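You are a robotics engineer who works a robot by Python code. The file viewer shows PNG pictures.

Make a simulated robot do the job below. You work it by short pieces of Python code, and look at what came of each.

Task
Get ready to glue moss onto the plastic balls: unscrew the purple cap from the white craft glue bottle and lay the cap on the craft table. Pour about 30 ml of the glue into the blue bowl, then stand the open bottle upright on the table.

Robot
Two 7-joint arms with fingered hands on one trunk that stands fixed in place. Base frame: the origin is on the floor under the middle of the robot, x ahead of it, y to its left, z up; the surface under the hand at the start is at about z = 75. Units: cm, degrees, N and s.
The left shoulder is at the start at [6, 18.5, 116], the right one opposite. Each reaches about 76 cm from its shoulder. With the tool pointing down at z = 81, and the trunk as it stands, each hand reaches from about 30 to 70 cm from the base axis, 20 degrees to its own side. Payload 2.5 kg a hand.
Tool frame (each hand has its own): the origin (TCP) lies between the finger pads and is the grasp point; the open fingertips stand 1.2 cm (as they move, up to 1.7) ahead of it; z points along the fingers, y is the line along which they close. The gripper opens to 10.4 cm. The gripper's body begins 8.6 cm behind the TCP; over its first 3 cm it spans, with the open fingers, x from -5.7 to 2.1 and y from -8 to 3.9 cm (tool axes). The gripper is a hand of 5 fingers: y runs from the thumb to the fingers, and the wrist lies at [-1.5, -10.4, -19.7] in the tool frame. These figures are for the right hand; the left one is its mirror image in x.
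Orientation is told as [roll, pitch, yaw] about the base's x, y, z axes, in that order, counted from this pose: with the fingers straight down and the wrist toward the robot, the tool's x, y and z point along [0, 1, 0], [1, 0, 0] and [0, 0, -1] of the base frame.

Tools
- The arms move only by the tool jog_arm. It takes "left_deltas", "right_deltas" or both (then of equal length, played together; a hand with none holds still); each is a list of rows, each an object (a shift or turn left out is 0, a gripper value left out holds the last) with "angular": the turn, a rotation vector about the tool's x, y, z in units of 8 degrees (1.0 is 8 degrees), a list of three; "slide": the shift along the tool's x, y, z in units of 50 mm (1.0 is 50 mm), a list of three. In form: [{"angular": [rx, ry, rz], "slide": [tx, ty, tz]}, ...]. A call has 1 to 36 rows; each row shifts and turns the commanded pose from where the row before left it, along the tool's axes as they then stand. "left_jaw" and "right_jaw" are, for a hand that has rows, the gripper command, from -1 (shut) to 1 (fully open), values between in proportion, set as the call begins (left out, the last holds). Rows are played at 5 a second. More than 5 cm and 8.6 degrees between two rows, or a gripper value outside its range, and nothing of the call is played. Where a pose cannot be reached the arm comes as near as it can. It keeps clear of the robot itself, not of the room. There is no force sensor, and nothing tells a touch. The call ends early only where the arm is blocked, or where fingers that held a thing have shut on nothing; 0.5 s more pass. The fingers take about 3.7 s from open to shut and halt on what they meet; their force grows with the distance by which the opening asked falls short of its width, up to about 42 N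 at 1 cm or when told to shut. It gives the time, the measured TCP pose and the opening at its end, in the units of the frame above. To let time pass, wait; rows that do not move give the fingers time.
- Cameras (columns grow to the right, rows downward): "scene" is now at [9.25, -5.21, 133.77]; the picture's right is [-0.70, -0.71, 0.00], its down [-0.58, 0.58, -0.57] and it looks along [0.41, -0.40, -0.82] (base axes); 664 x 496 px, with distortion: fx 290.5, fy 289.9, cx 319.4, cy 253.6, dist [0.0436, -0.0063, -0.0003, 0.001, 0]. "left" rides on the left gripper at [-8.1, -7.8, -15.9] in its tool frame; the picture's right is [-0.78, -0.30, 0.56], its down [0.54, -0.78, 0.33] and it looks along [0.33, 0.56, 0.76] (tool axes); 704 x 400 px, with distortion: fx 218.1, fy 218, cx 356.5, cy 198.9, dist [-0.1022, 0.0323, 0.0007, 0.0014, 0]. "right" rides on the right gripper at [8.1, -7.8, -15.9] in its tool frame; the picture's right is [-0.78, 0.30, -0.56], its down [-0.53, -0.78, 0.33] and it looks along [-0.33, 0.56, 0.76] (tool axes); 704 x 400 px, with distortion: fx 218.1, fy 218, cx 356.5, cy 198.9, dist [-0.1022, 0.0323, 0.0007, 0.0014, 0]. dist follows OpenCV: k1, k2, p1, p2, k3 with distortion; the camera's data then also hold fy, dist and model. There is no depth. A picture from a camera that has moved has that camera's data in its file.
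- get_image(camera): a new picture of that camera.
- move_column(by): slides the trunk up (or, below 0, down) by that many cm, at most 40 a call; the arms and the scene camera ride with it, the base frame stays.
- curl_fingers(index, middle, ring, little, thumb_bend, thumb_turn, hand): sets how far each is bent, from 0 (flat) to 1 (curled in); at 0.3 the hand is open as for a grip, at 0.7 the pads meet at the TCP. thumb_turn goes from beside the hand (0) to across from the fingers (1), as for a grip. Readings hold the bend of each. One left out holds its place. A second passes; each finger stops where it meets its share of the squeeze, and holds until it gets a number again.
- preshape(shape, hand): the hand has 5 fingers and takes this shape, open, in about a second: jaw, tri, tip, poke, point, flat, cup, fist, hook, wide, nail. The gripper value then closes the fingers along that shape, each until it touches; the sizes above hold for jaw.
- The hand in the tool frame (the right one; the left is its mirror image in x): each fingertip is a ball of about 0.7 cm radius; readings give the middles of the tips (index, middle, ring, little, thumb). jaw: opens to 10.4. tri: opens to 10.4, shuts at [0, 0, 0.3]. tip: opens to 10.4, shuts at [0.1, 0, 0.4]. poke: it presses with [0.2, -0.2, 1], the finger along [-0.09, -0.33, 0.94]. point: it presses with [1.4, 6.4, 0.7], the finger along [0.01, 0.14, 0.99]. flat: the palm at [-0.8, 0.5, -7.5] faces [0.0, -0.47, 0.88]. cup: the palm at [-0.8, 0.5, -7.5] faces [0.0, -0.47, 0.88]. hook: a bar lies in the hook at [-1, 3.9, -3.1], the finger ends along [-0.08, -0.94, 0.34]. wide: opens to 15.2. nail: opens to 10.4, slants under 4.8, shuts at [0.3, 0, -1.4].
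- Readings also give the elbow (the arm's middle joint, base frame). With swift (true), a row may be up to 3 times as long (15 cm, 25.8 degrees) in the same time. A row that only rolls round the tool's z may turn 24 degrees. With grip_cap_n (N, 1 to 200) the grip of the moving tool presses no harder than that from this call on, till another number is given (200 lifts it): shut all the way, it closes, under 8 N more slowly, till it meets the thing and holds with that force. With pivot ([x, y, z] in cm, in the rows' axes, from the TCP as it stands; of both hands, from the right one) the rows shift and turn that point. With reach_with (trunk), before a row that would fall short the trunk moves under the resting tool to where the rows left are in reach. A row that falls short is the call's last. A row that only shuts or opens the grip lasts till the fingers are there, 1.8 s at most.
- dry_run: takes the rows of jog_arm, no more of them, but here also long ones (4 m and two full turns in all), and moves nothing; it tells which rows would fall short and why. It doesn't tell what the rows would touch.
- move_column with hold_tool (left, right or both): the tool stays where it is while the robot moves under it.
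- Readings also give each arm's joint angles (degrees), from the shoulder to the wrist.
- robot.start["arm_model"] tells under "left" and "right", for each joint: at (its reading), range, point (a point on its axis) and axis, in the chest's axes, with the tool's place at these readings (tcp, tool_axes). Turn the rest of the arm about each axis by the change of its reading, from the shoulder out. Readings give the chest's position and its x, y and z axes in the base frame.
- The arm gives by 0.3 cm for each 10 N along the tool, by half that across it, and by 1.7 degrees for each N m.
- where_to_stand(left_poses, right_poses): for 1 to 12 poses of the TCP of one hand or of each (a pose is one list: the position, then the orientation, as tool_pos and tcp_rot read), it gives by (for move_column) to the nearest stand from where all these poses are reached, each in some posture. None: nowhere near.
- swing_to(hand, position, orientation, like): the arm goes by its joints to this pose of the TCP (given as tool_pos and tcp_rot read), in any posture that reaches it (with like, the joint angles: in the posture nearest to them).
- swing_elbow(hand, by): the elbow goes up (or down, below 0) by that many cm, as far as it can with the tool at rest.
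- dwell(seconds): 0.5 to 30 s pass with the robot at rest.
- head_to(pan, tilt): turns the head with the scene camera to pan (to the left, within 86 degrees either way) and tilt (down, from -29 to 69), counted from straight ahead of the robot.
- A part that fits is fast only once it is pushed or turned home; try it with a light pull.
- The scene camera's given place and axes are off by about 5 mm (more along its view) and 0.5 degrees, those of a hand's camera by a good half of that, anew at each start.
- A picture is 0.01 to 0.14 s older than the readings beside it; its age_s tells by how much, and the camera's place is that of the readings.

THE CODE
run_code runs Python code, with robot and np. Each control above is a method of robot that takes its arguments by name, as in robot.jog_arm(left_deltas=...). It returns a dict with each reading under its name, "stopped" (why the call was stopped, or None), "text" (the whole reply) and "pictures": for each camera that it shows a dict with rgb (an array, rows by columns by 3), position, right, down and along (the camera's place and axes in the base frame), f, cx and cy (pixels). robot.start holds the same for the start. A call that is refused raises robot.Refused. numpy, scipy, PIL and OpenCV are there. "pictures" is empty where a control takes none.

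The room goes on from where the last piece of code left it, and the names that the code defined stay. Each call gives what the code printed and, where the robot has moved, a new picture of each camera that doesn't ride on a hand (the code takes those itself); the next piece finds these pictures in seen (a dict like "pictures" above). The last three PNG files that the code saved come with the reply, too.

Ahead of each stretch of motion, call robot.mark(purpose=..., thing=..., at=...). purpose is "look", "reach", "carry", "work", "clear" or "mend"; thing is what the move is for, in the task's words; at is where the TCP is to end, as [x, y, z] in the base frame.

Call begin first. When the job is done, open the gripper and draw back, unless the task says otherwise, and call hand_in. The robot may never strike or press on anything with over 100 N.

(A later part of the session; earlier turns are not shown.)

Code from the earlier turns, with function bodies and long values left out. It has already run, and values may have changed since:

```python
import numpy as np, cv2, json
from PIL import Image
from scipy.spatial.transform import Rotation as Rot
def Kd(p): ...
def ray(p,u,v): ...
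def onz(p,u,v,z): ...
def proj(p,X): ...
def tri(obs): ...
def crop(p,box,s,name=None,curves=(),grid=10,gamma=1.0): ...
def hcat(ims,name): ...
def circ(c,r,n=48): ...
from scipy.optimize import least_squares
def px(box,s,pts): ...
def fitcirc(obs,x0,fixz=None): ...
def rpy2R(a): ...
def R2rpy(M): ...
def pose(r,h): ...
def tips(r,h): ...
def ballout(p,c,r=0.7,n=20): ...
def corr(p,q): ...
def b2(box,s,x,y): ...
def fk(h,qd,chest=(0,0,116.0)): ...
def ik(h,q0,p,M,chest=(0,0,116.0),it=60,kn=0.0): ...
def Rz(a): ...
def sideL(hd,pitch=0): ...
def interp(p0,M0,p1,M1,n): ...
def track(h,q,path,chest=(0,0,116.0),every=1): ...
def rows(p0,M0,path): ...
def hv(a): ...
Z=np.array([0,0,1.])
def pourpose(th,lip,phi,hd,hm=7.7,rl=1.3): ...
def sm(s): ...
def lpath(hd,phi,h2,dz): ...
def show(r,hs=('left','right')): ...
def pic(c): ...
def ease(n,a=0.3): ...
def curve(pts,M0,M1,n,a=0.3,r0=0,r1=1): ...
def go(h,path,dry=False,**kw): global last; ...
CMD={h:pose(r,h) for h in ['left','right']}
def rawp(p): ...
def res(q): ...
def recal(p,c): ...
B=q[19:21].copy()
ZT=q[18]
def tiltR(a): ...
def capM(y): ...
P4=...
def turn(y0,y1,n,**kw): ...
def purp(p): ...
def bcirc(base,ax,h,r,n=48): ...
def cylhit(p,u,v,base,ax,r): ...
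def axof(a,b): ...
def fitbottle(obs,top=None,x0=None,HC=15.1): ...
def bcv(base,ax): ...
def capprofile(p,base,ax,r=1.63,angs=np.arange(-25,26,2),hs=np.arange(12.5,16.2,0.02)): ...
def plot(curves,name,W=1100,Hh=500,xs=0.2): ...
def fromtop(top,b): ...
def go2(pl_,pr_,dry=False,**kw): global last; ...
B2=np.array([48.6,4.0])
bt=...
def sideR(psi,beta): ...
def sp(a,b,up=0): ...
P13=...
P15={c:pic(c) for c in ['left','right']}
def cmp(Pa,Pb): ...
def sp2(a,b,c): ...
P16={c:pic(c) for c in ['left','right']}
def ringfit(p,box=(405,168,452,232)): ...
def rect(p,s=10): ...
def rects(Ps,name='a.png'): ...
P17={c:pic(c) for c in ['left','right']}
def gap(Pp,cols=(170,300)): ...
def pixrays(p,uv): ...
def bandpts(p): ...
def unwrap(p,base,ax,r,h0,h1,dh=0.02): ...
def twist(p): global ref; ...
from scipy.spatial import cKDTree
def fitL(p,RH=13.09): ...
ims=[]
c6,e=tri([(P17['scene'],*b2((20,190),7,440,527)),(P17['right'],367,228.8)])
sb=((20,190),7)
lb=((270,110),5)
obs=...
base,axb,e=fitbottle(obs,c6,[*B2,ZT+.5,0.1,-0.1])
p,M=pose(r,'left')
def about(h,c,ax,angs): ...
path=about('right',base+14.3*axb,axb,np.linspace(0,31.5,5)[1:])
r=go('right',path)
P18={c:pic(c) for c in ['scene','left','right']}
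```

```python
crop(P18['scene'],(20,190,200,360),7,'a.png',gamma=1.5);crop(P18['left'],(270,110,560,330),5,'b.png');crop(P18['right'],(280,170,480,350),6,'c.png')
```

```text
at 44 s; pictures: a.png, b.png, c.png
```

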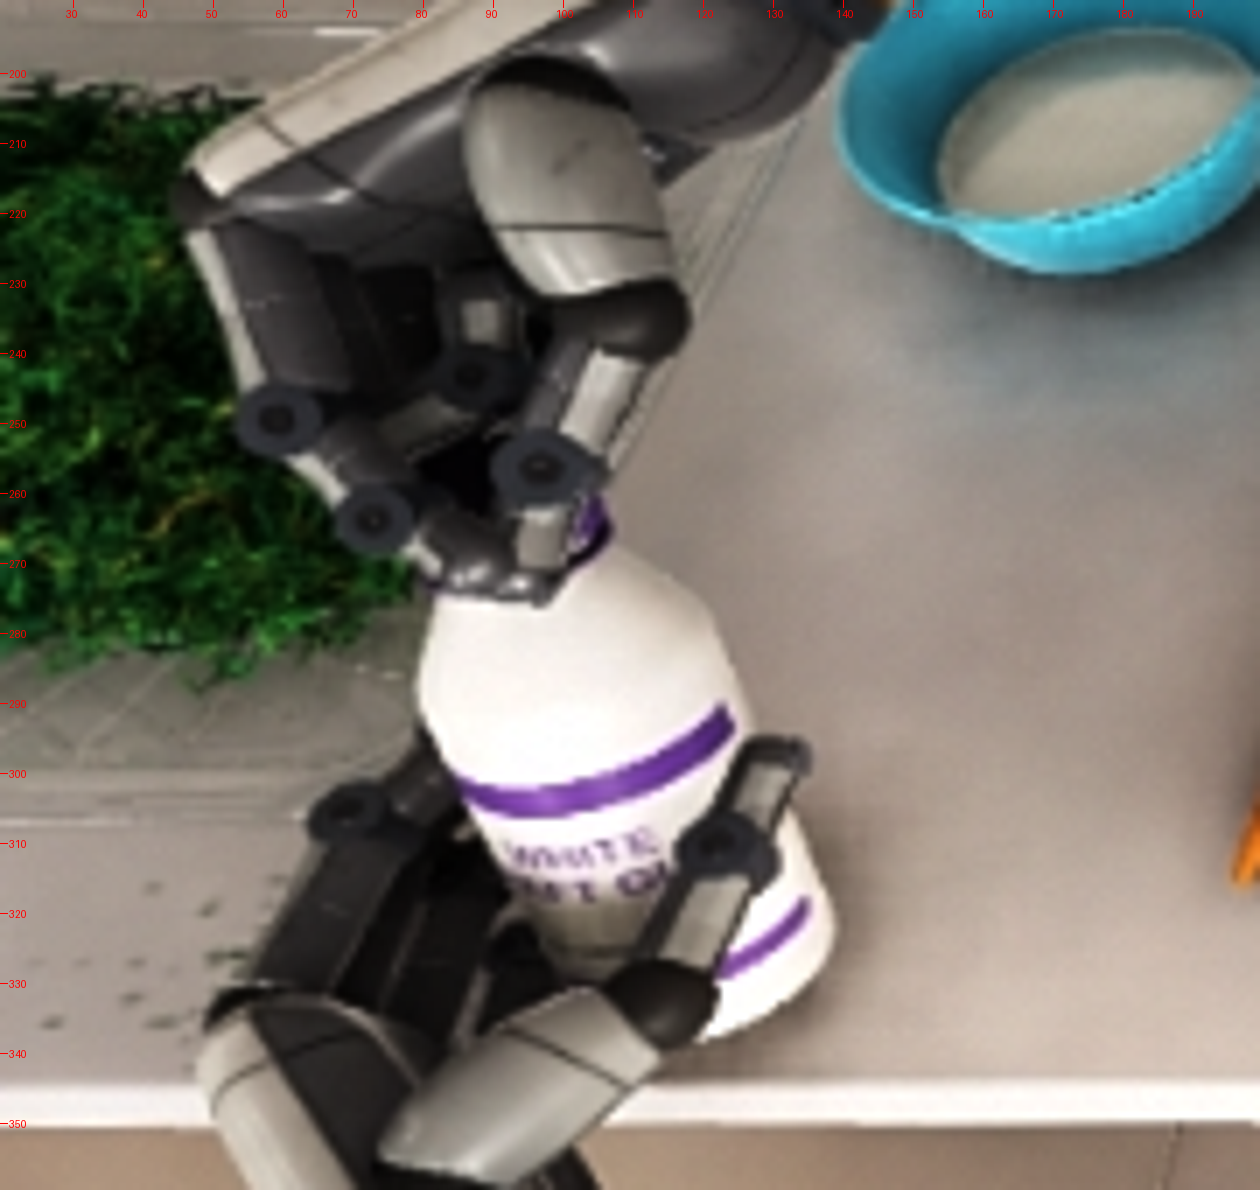

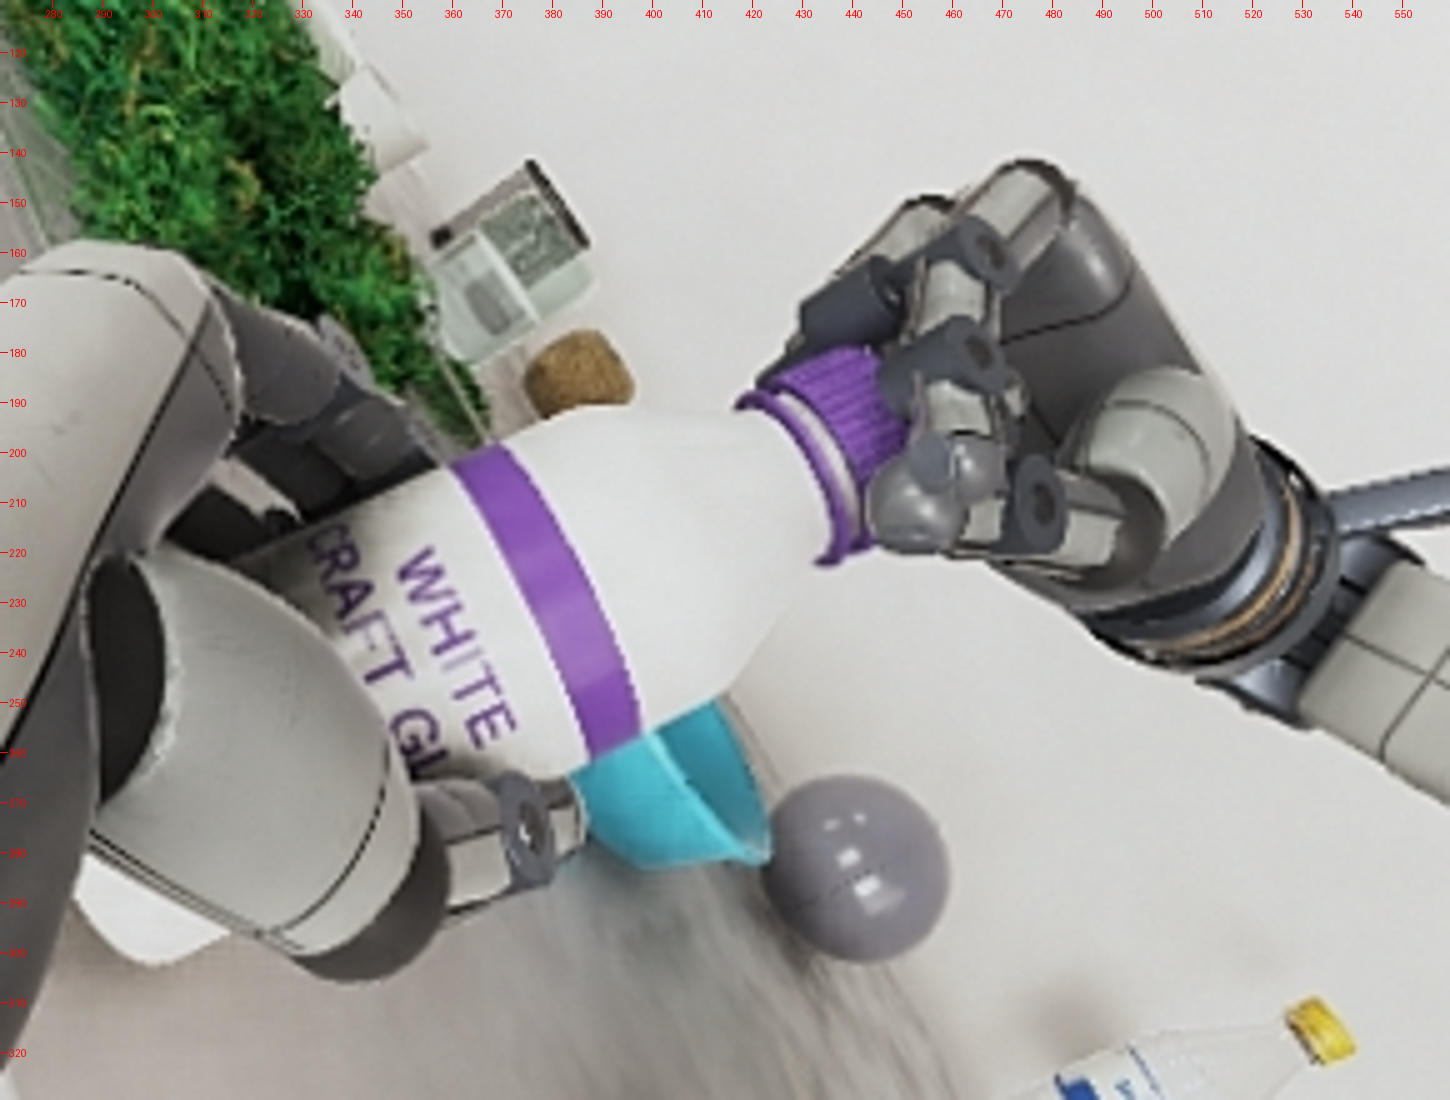

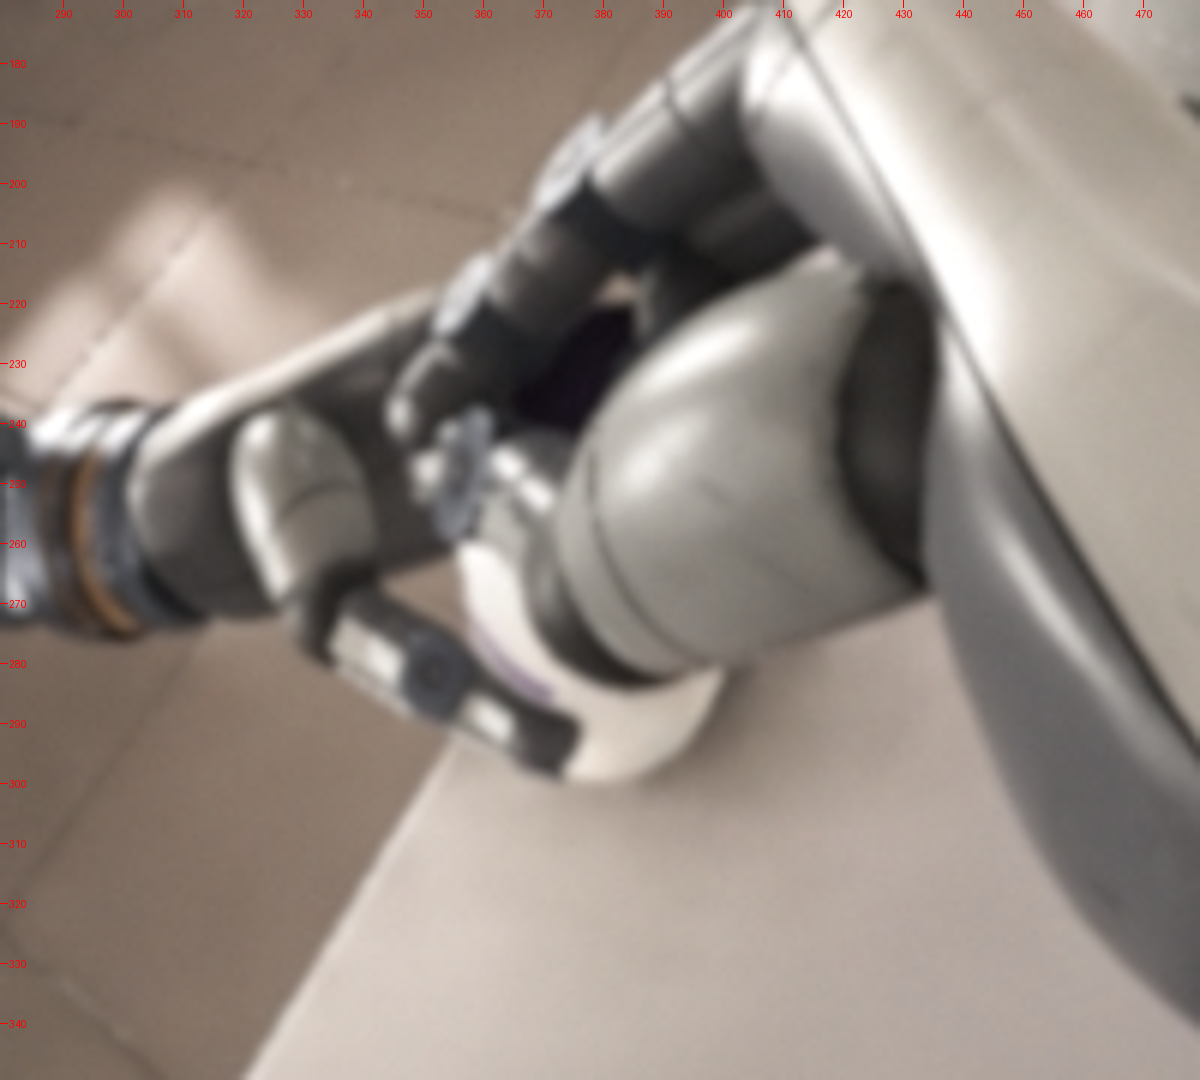

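```python
obs=[(P18['scene'],2.2,2.76,px(*sb,[(807,905),(775,940),(725,970)]),1.5),
 (P18['scene'],0.5,2.75,px(*sb,[(836,930),(815,975),(765,1012),(710,1038)]),1.5),
 (P18['scene'],8.27,2.76,px(*sb,[(727,718),(680,760),(610,793),(540,803),(480,795)]),1.5),
 (P18['scene'],13.09,1.58,px(*sb,[(607,525),(585,558),(428,585)]),1.5),
 (P18['left'],8.64,2.76,px(*lb,[(525,465),(565,530),(605,610),(635,690)]),1),
 (P18['left'],7.9,2.76,px(*lb,[(475,495),(520,580),(555,655),(582,730)]),1),
 (P18['left'],13.09,1.58,px(*lb,[(745,402),(775,410),(810,455),(835,505),(838,552),(822,563)]),.7),
 (P18['left'],0.5,2.75,px(*lb,[(85,905),(120,948),(160,964)]),1)]
base,axb,e=fitbottle(obs,None,[46.5,6,75.8,0.25,-0.25]);print(base,axb,np.degrees(np.arccos(axb[2])),e,base+15.1*axb)
p,M=pose(r,'right');print('cap mid in right',M.T@(base+14.3*axb-p),M.T@axb)
p_,M_=pose(r,'left');print('in left',M_.T@(base+7*axb-p_),M_.T@axb)
print(robot.dry_run(right_deltas=[{'slide':[0,0,0]}])['text'])
print('meas',tips(r,'right').round(2));print('cmd',CMD['right'][0]+np.array(r['right_fingertips'])@CMD['right'][1].T)
print(robot.dry_run(left_deltas=[{'slide':[0,0,0]}])['text'])
print('meas',tips(r,'left').round(2));print('cmd',CMD['left'][0]+np.array(r['left_fingertips'])@CMD['left'][1].T)
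crop(P18['scene'],(20,190,200,360),5,'a.png',bcv(base,axb));crop(P18['left'],(270,110,560,330),4,'b.png',bcv(base,axb))
```

```text
[47.13  6.29 75.61] [ 0.17 -0.25  0.95] 17.570874334822484 2.767346709698849 [49.74  2.56 90.  ]
cap mid in right [-1.    0.25 -0.69] [ 0.69 -0.04 -0.72]
in left [-0.56 -0.35 -1.06] [-0.93  0.07  0.37]
every row is in reach
right fingertips at the last pose, as now bent (base frame): [[48.1, 2.7, 89.7], [52.9, -0.1, 91.4], [54.0, -1.0, 90.4], [54.9, -1.5, 89.6], [48.2, 2.4, 88.9]]
meas [[48.25  2.69 90.15]
 [52.97 -0.13 91.9 ]
 [54.25 -1.05 90.86]
 [55.06 -1.48 90.18]
 [48.44  2.44 89.32]]
cmd [[48.    2.66 89.68]
 [52.86  0.08 91.44]
 [54.18 -0.78 90.4 ]
 [55.02 -1.16 89.72]
 [48.21  2.41 88.85]]
every row is in reach
left fingertips at the last pose, as now bent (base frame): [[51.9, 4.7, 82.3], [51.8, 4.5, 80.9], [51.3, 4.6, 79.2], [51.0, 5.7, 77.5], [46.8, 2.0, 81.7]]
meas [[51.9   4.86 82.41]
 [51.83  4.64 80.76]
 [51.23  4.77 79.26]
 [50.9   5.87 77.45]
 [46.81  2.03 81.76]]
cmd [[51.9   4.76 82.42]
 [51.85  4.54 80.77]
 [51.26  4.69 79.26]
 [50.95  5.79 77.45]
 [46.78  2.   81.72]]
at 44 s; pictures: scene, a.png, b.png
```

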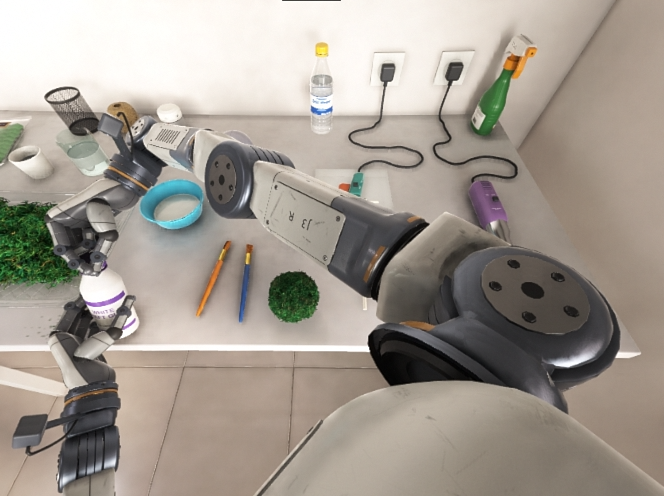

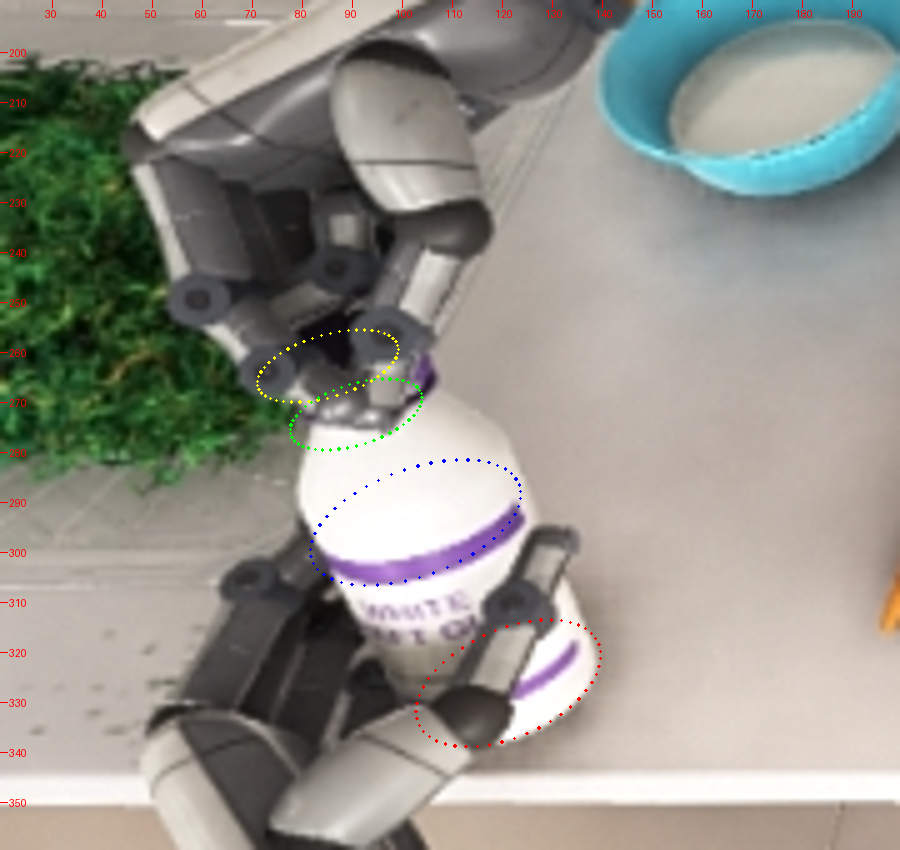

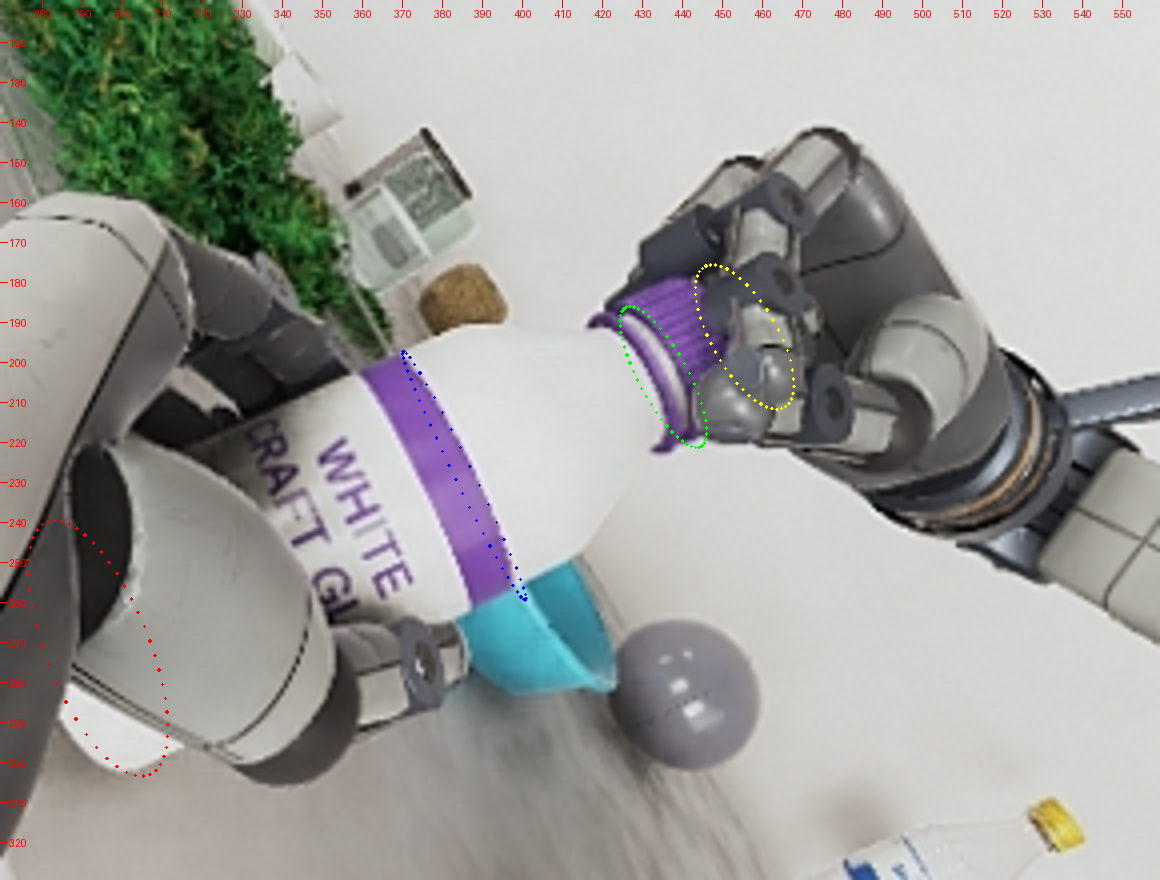

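```python
def arcpts(p,base,ax,h,r,n=200,extra=0.5):
    oo=np.array(p['position'])-base;op=oo-ax*(oo@ax);d=np.linalg.norm(op);vv=op/d;ww=np.cross(ax,vv)
    lim=np.arccos(min(1,r/d))+extra;A=np.linspace(-lim,lim,n)
    return base+h*ax+r*(np.outer(np.cos(A),vv)+np.outer(np.sin(A),ww))
def fitbottle(obs,top=None,x0=None,HC=15.1):
    def res(q):
        base=q[:3];ax=axof(*q[3:5]);o=[]
        if top is not None:o+=list((base+ax*HC-top)/0.05)
        for p,h,r,pts,s in obs:
            uv=proj(p,arcpts(p,base,ax,h,r));pts=np.array(pts);t=np.gradient(uv,axis=0);t/=np.linalg.norm(t,axis=1)[:,None]
            d,i=cKDTree(uv).query(pts);e=pts-uv[i];o+=list((t[i,0]*e[:,1]-t[i,1]*e[:,0])/s)
        return o
    s=least_squares(res,x0 if x0 is not None else [*B,ZT+.3,0.05,0]);return s.x[:3],axof(*s.x[3:5]),np.std(s.fun)
base,axb,e=fitbottle(obs,None,[46.5,6,75.8,0.28,-0.3]);print(base,axb,np.degrees(np.arccos(axb[2])),e,base+15.1*axb)
print('cap mid in right',M.T@(base+14.3*axb-p),M.T@axb);print('in left',M_.T@(base+7*axb-p_),M_.T@axb)
crop(P18['left'],(270,110,560,330),4,'c.png',bcv(base,axb))
def synccmd(h,probe):
    # finds the commanded pose from a dry run (moves nothing)
    d=robot.dry_run(**{h+'_deltas':rows(*CMD[h],probe)});W=np.array(d[h+' fingertips at the last pose, as now bent (base frame)']);T=np.array(last[h+'_fingertips'])
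    Rm=Rot.align_vectors(W-W.mean(0),T-T.mean(0))[0].as_matrix();pp=W.mean(0)-Rm@T.mean(0)
    print(d['text'].split('\n')[0],pp-probe[-1][0],np.degrees(Rot.from_matrix(Rm@probe[-1][1].T).as_rotvec()))
p0,M0=CMD['right'];cmid=base+14.3*axb
angs=[-1,-3,-6,-10,-15,-21,-27,-32,-35]
path=[(pp+Z*u,MM) for (pp,MM),u in zip(about('right',cmid,axb,angs),[0.3,0.5,0.8,1.3,1.9,2.5,3.0,3.3,3.4])]
synccmd('right',path)
```

```text
[46.92  6.78 75.53] [ 0.26 -0.31  0.91] 23.905484187418562 0.821256858309227 [50.78  2.03 89.34]
cap mid in right [-2.1   0.3  -1.29] [ 0.61 -0.05 -0.79]
in left [-0.18 -0.03 -0.92] [-0.88  0.11  0.46]
every row is in reach [ 0.13 -0.04 -0.01] [-1.95  3.74 -3.1 ]
at 44 s; pictures: scene, c.png
```

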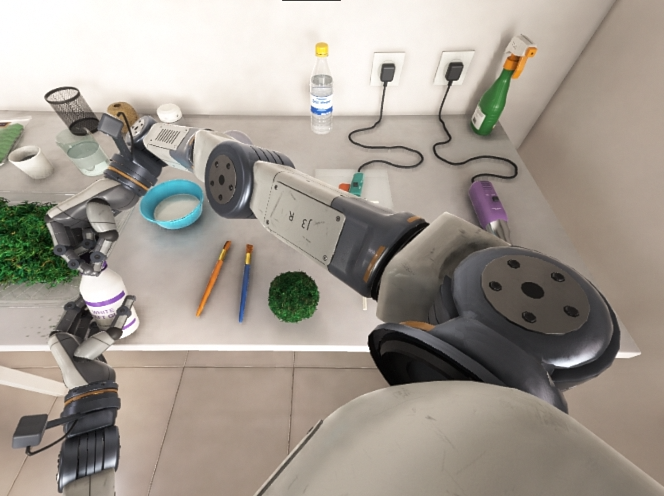

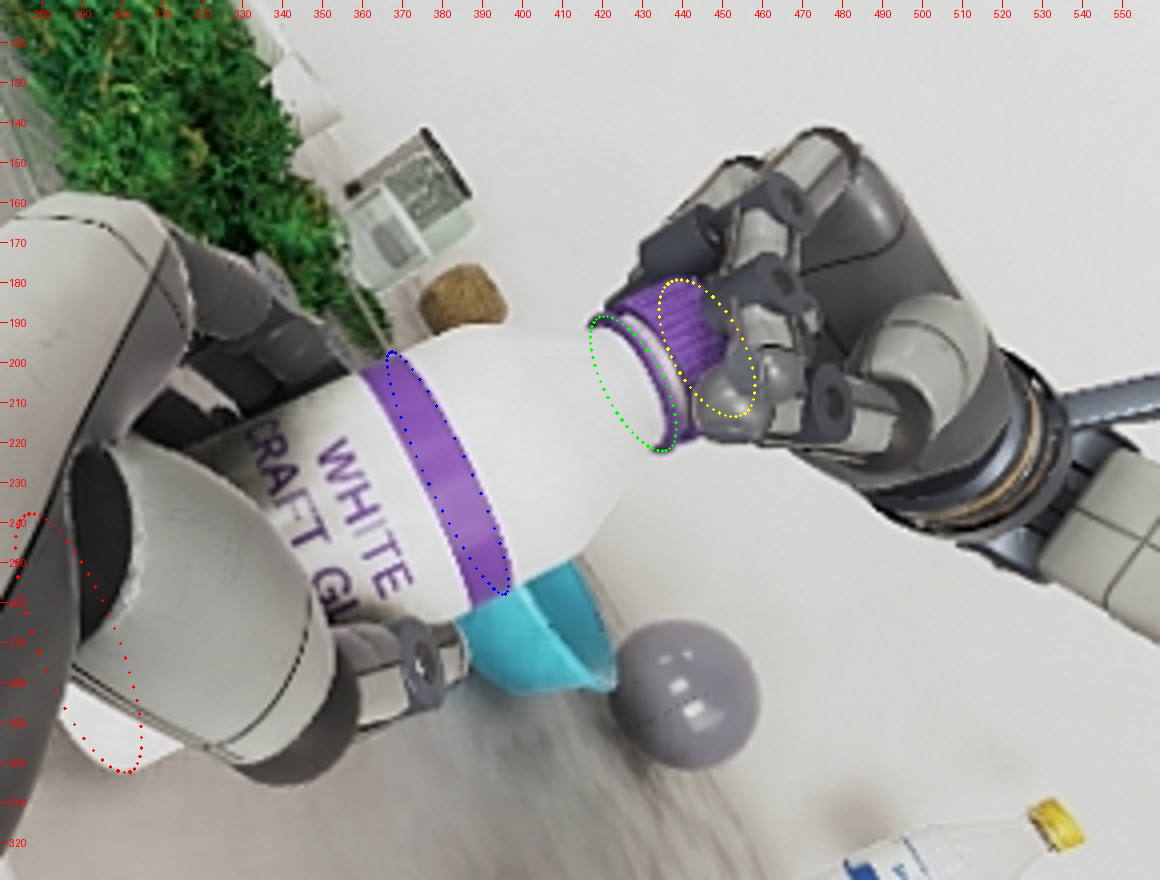

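```python
p0,M0=CMD['right'];piv=base+6.2*axb
dvec=(piv+8.1*Z)-cmid;print(dvec,piv)
dh=dvec*[1,1,0];dh/=np.linalg.norm(dh)
angs=[-1,-3,-7,-12,-17,-22,-26,-29,-31,-33,-35,-37,-39,-41]
pu  =[0,0,0,0,0.1,0.3,0.55,0.8,0.95,1,0.9,0.75,0.6,0.55]
upz =[0.3,0.3,0.3,0.2,0.1,0,0,0,0,0,0.3,1.2,2.4,3.0]
path=[(pp+Z*u+s*(dvec+0.3*dh),MM) for (pp,MM),u,s in zip(about('right',cmid,Z,angs),upz,pu)]
t=go('right',path,dry=True);print(t)
if t.startswith('every'):
    robot.mark(purpose='mend',thing='white craft glue bottle',at=path[-1][0].round(1).tolist())
    r=go('right',path,right_jaw=0.4);show(r)
    P19={c:pic(c) for c in ['scene','left','right']}
    crop(P19['left'],(270,110,560,330),5,'a.png',bcv(bt,Z));crop(P19['scene'],(20,190,200,360),7,'b.png',bcv(bt,Z))
    rects([P4,P13,P19,P17],'c.png');print(gap(P13),gap(P19))
```

```text
[-2.07  2.55  0.69] [48.51  4.83 81.2 ]
max step 1.2268514952327947 5.000000000000004
every row is in reach
right fingertips at the last pose, as now bent (base frame): [[47.8, 5.8, 93.0], [49.6, 0.5, 94.8], [50.0, -0.9, 93.8], [50.3, -1.9, 93.0], [47.8, 5.5, 92.2]]
err [ 0.18 -0.08 -0.1 ] [-0.2   0.2  -2.42]
t 47.7 stopped None chest [0.08, 0.02, 108.03]
left [49.19, 3.57, 81.92] [-94.5, -2.9, 28.3] w 2.49 
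  q [-3.3, 13.7, -19.0, 94.8, -20.7, 9.7, 122.9] elbow [6.09, 24.23, 81.46] 
  tips [[-0.9, 1.77, 0.23], [1.13, 0.68, -0.04], [2.77, 0.86, -0.21], [4.34, 1.89, -1.26], [-0.3, -1.44, -0.12]] [0.63, 0.72, 0.7, 0.63, 0.59, 1.0]
right [48.26, 5.84, 92.55] [59.6, -4.8, 18.2] w 7.17 
  q [102.8, 35.4, -124.0, 96.9, -135.8, -10.7, -63.0] elbow [28.5, -32.63, 111.77] 
  tips [[0.02, 4.32, 0.4], [-0.86, -0.27, -4.68], [-2.52, -0.68, -5.47], [-3.63, -0.81, -6.05], [0.0, -4.38, 0.3]] [0.42, 0.93, 0.95, 0.96, 0.43, 1.0]
["right joints allow a turn about the tool's z of: [30.0, -90.0]"]
[48.62  7.13 88.01] 142.8
[48.37  4.41 87.9 ] 144.2
[52.71  3.25 88.71] 148.2
[48.83  3.51 88.22] 143.7
[ 51.2   40.29 259.63] [ 73.62  59.19 254.14]
at 48 s; pictures: scene, a.png, b.png, c.png
```

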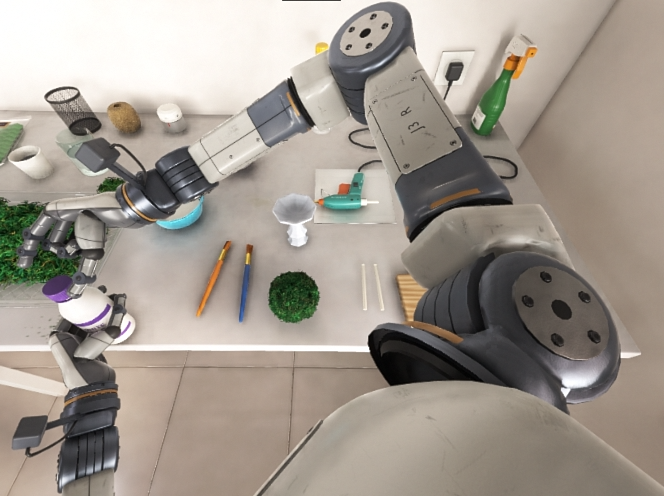

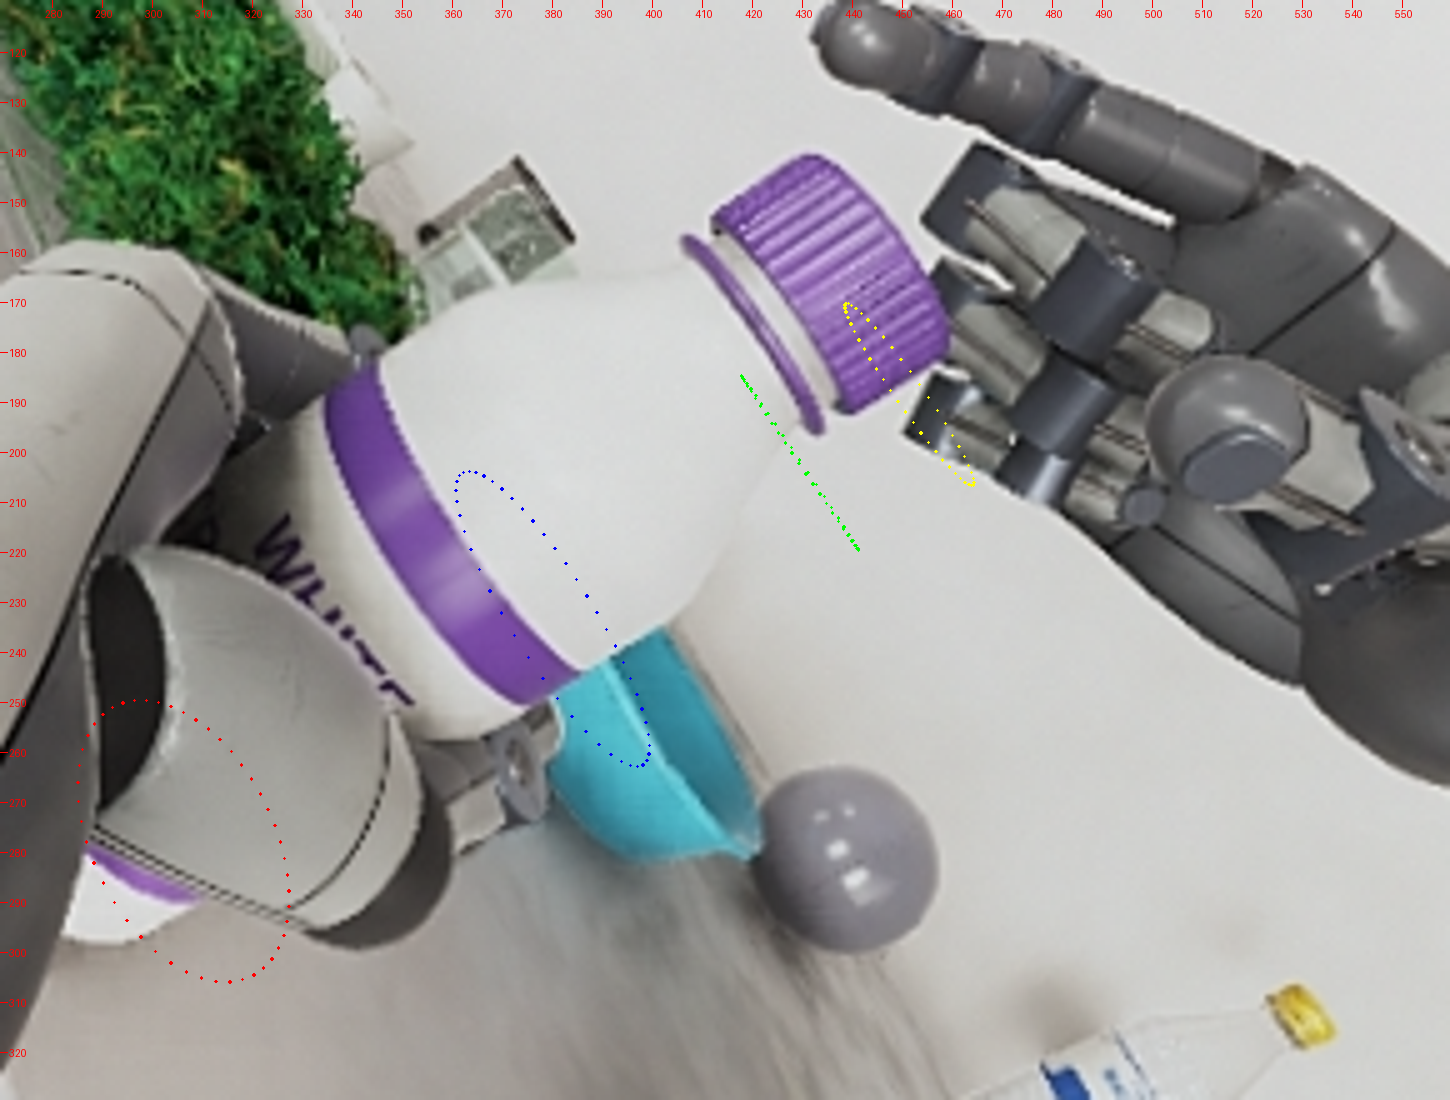

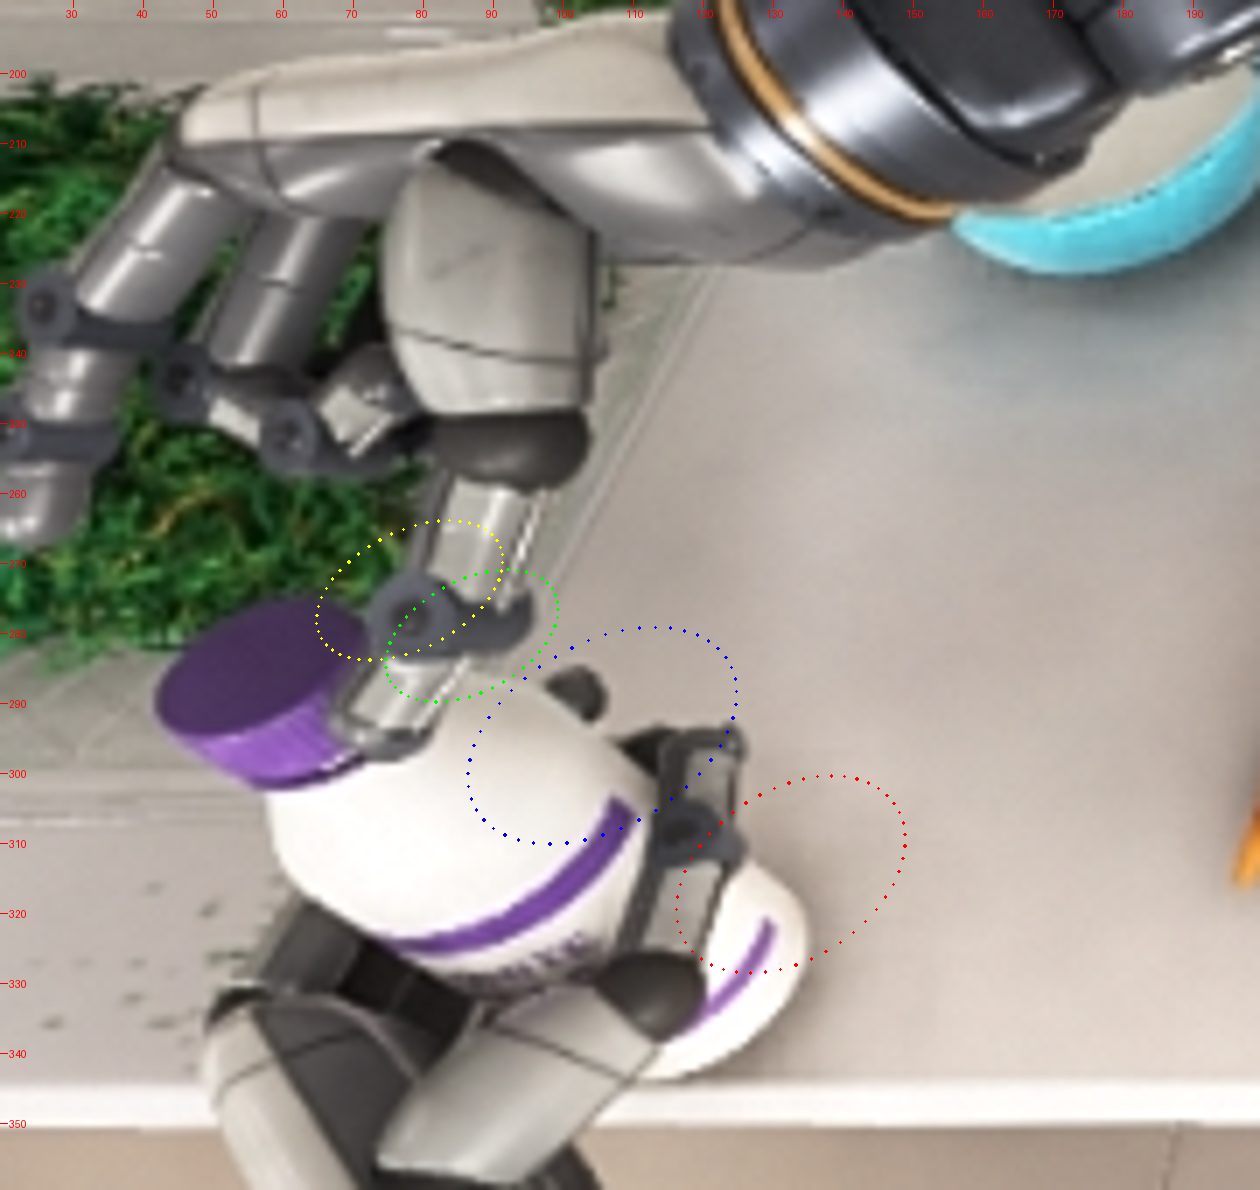

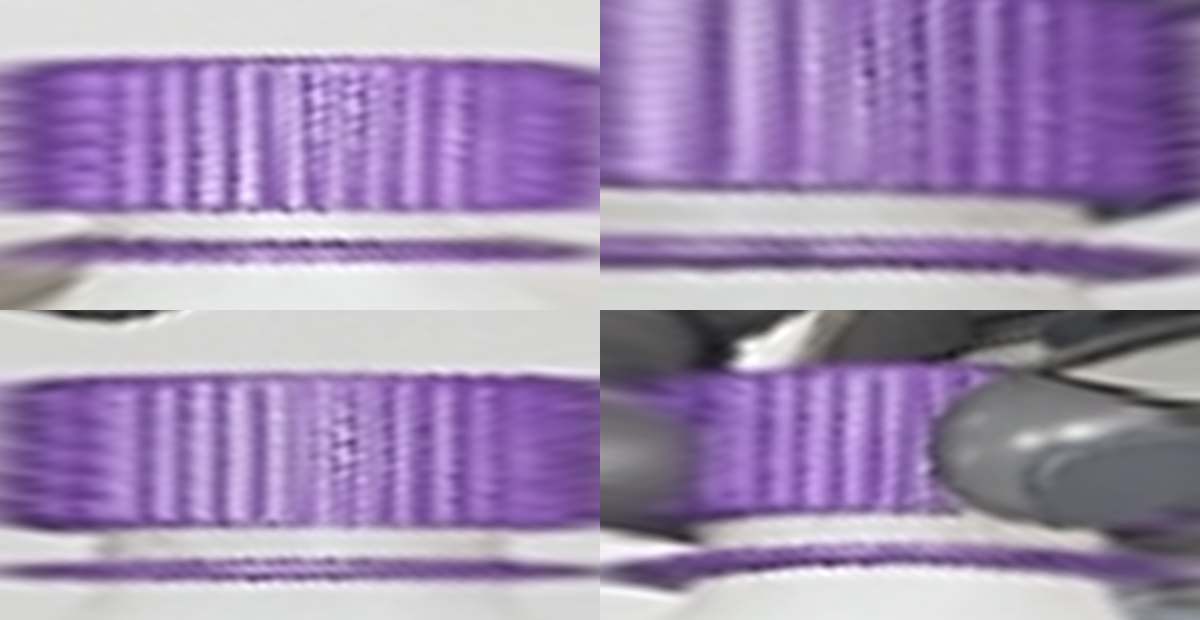

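```python
CMD['right']=(CMD['right'][0]+[0.13,-0.05,-0.04],Rot.from_rotvec(np.radians([-0.2,0.1,-2.15])).as_matrix()@CMD['right'][1])
ringfit.__defaults__=((395,145,452,232),)
rects([P4,P13,P19,P17],'c.png');print(gap(P4),gap(P13),gap(P19),gap(P19,(250,400)),gap(P13,(250,400)),gap(P4,(250,400)))
c7,e=tri([(P19['scene'],*b2((20,190),7,262,668)),(P19['left'],*b2((270,110),5,879,252))]);print(c7,e)
obs=[(P19['scene'],2.2,2.76,px(*sb,[(768,924),(745,970),(705,1015)]),1.5),
 (P19['scene'],0.5,2.75,px(*sb,[(808,945),(785,1005),(730,1055),(665,1080)]),1.5),
 (P19['scene'],8.27,2.76,px(*sb,[(625,808),(580,870),(510,920),(440,945),(400,946)]),1.5),
 (P19['left'],8.64,2.76,px(*lb,[(382,395),(410,465),(465,555),(530,632),(570,663)]),1),
 (P19['left'],7.9,2.76,px(*lb,[(330,445),(365,520),(420,605),(485,680)]),1),
 (P19['left'],13.09,1.58,px(*lb,[(688,241),(730,278),(780,345),(817,425)]),.7),
 (P19['left'],2.2,2.76,px(*lb,[(120,865),(180,893)]),1),
 (P19['left'],0.5,2.75,px(*lb,[(70,935),(110,942),(150,933)]),1)]
base,axb,e=fitbottle(obs,c7,[47.5,7,75.3,0.05,0]);print(base,axb,np.degrees(np.arccos(axb[2])),e,base+15.1*axb)
p_,M_=pose(r,'left');print('in left',M_.T@(base+7*axb-p_),M_.T@axb)
crop(P19['left'],(270,110,560,330),4,'a.png',bcv(base,axb));crop(P19['right'],(260,170,480,360),6,'b.png',bcv(base,axb))
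```

```text
[48.62  7.13 88.01] 142.8
[48.37  4.41 87.9 ] 144.2
[47.75  6.86 88.45] 149.9
[48.83  3.51 88.22] 143.7
[ 47.69  36.61 249.68] [ 51.2   40.29 259.63] [ 51.09  40.17 257.1 ] [ 50.85  40.7  257.27] [ 51.51  40.72 259.31] [ 48.03  37.   249.7 ]
[48.17  6.56 90.44] [0.04257448280469493, 0.04257448280469451]
[47.26  7.18 75.35] [ 0.06 -0.04  1.  ] 3.9521191319749356 0.8439451578272565 [48.13  6.61 90.42]
in left [-0.69  0.26 -3.63] [-0.99  0.08  0.14]
at 48 s; pictures: c.png, a.png, b.png
```

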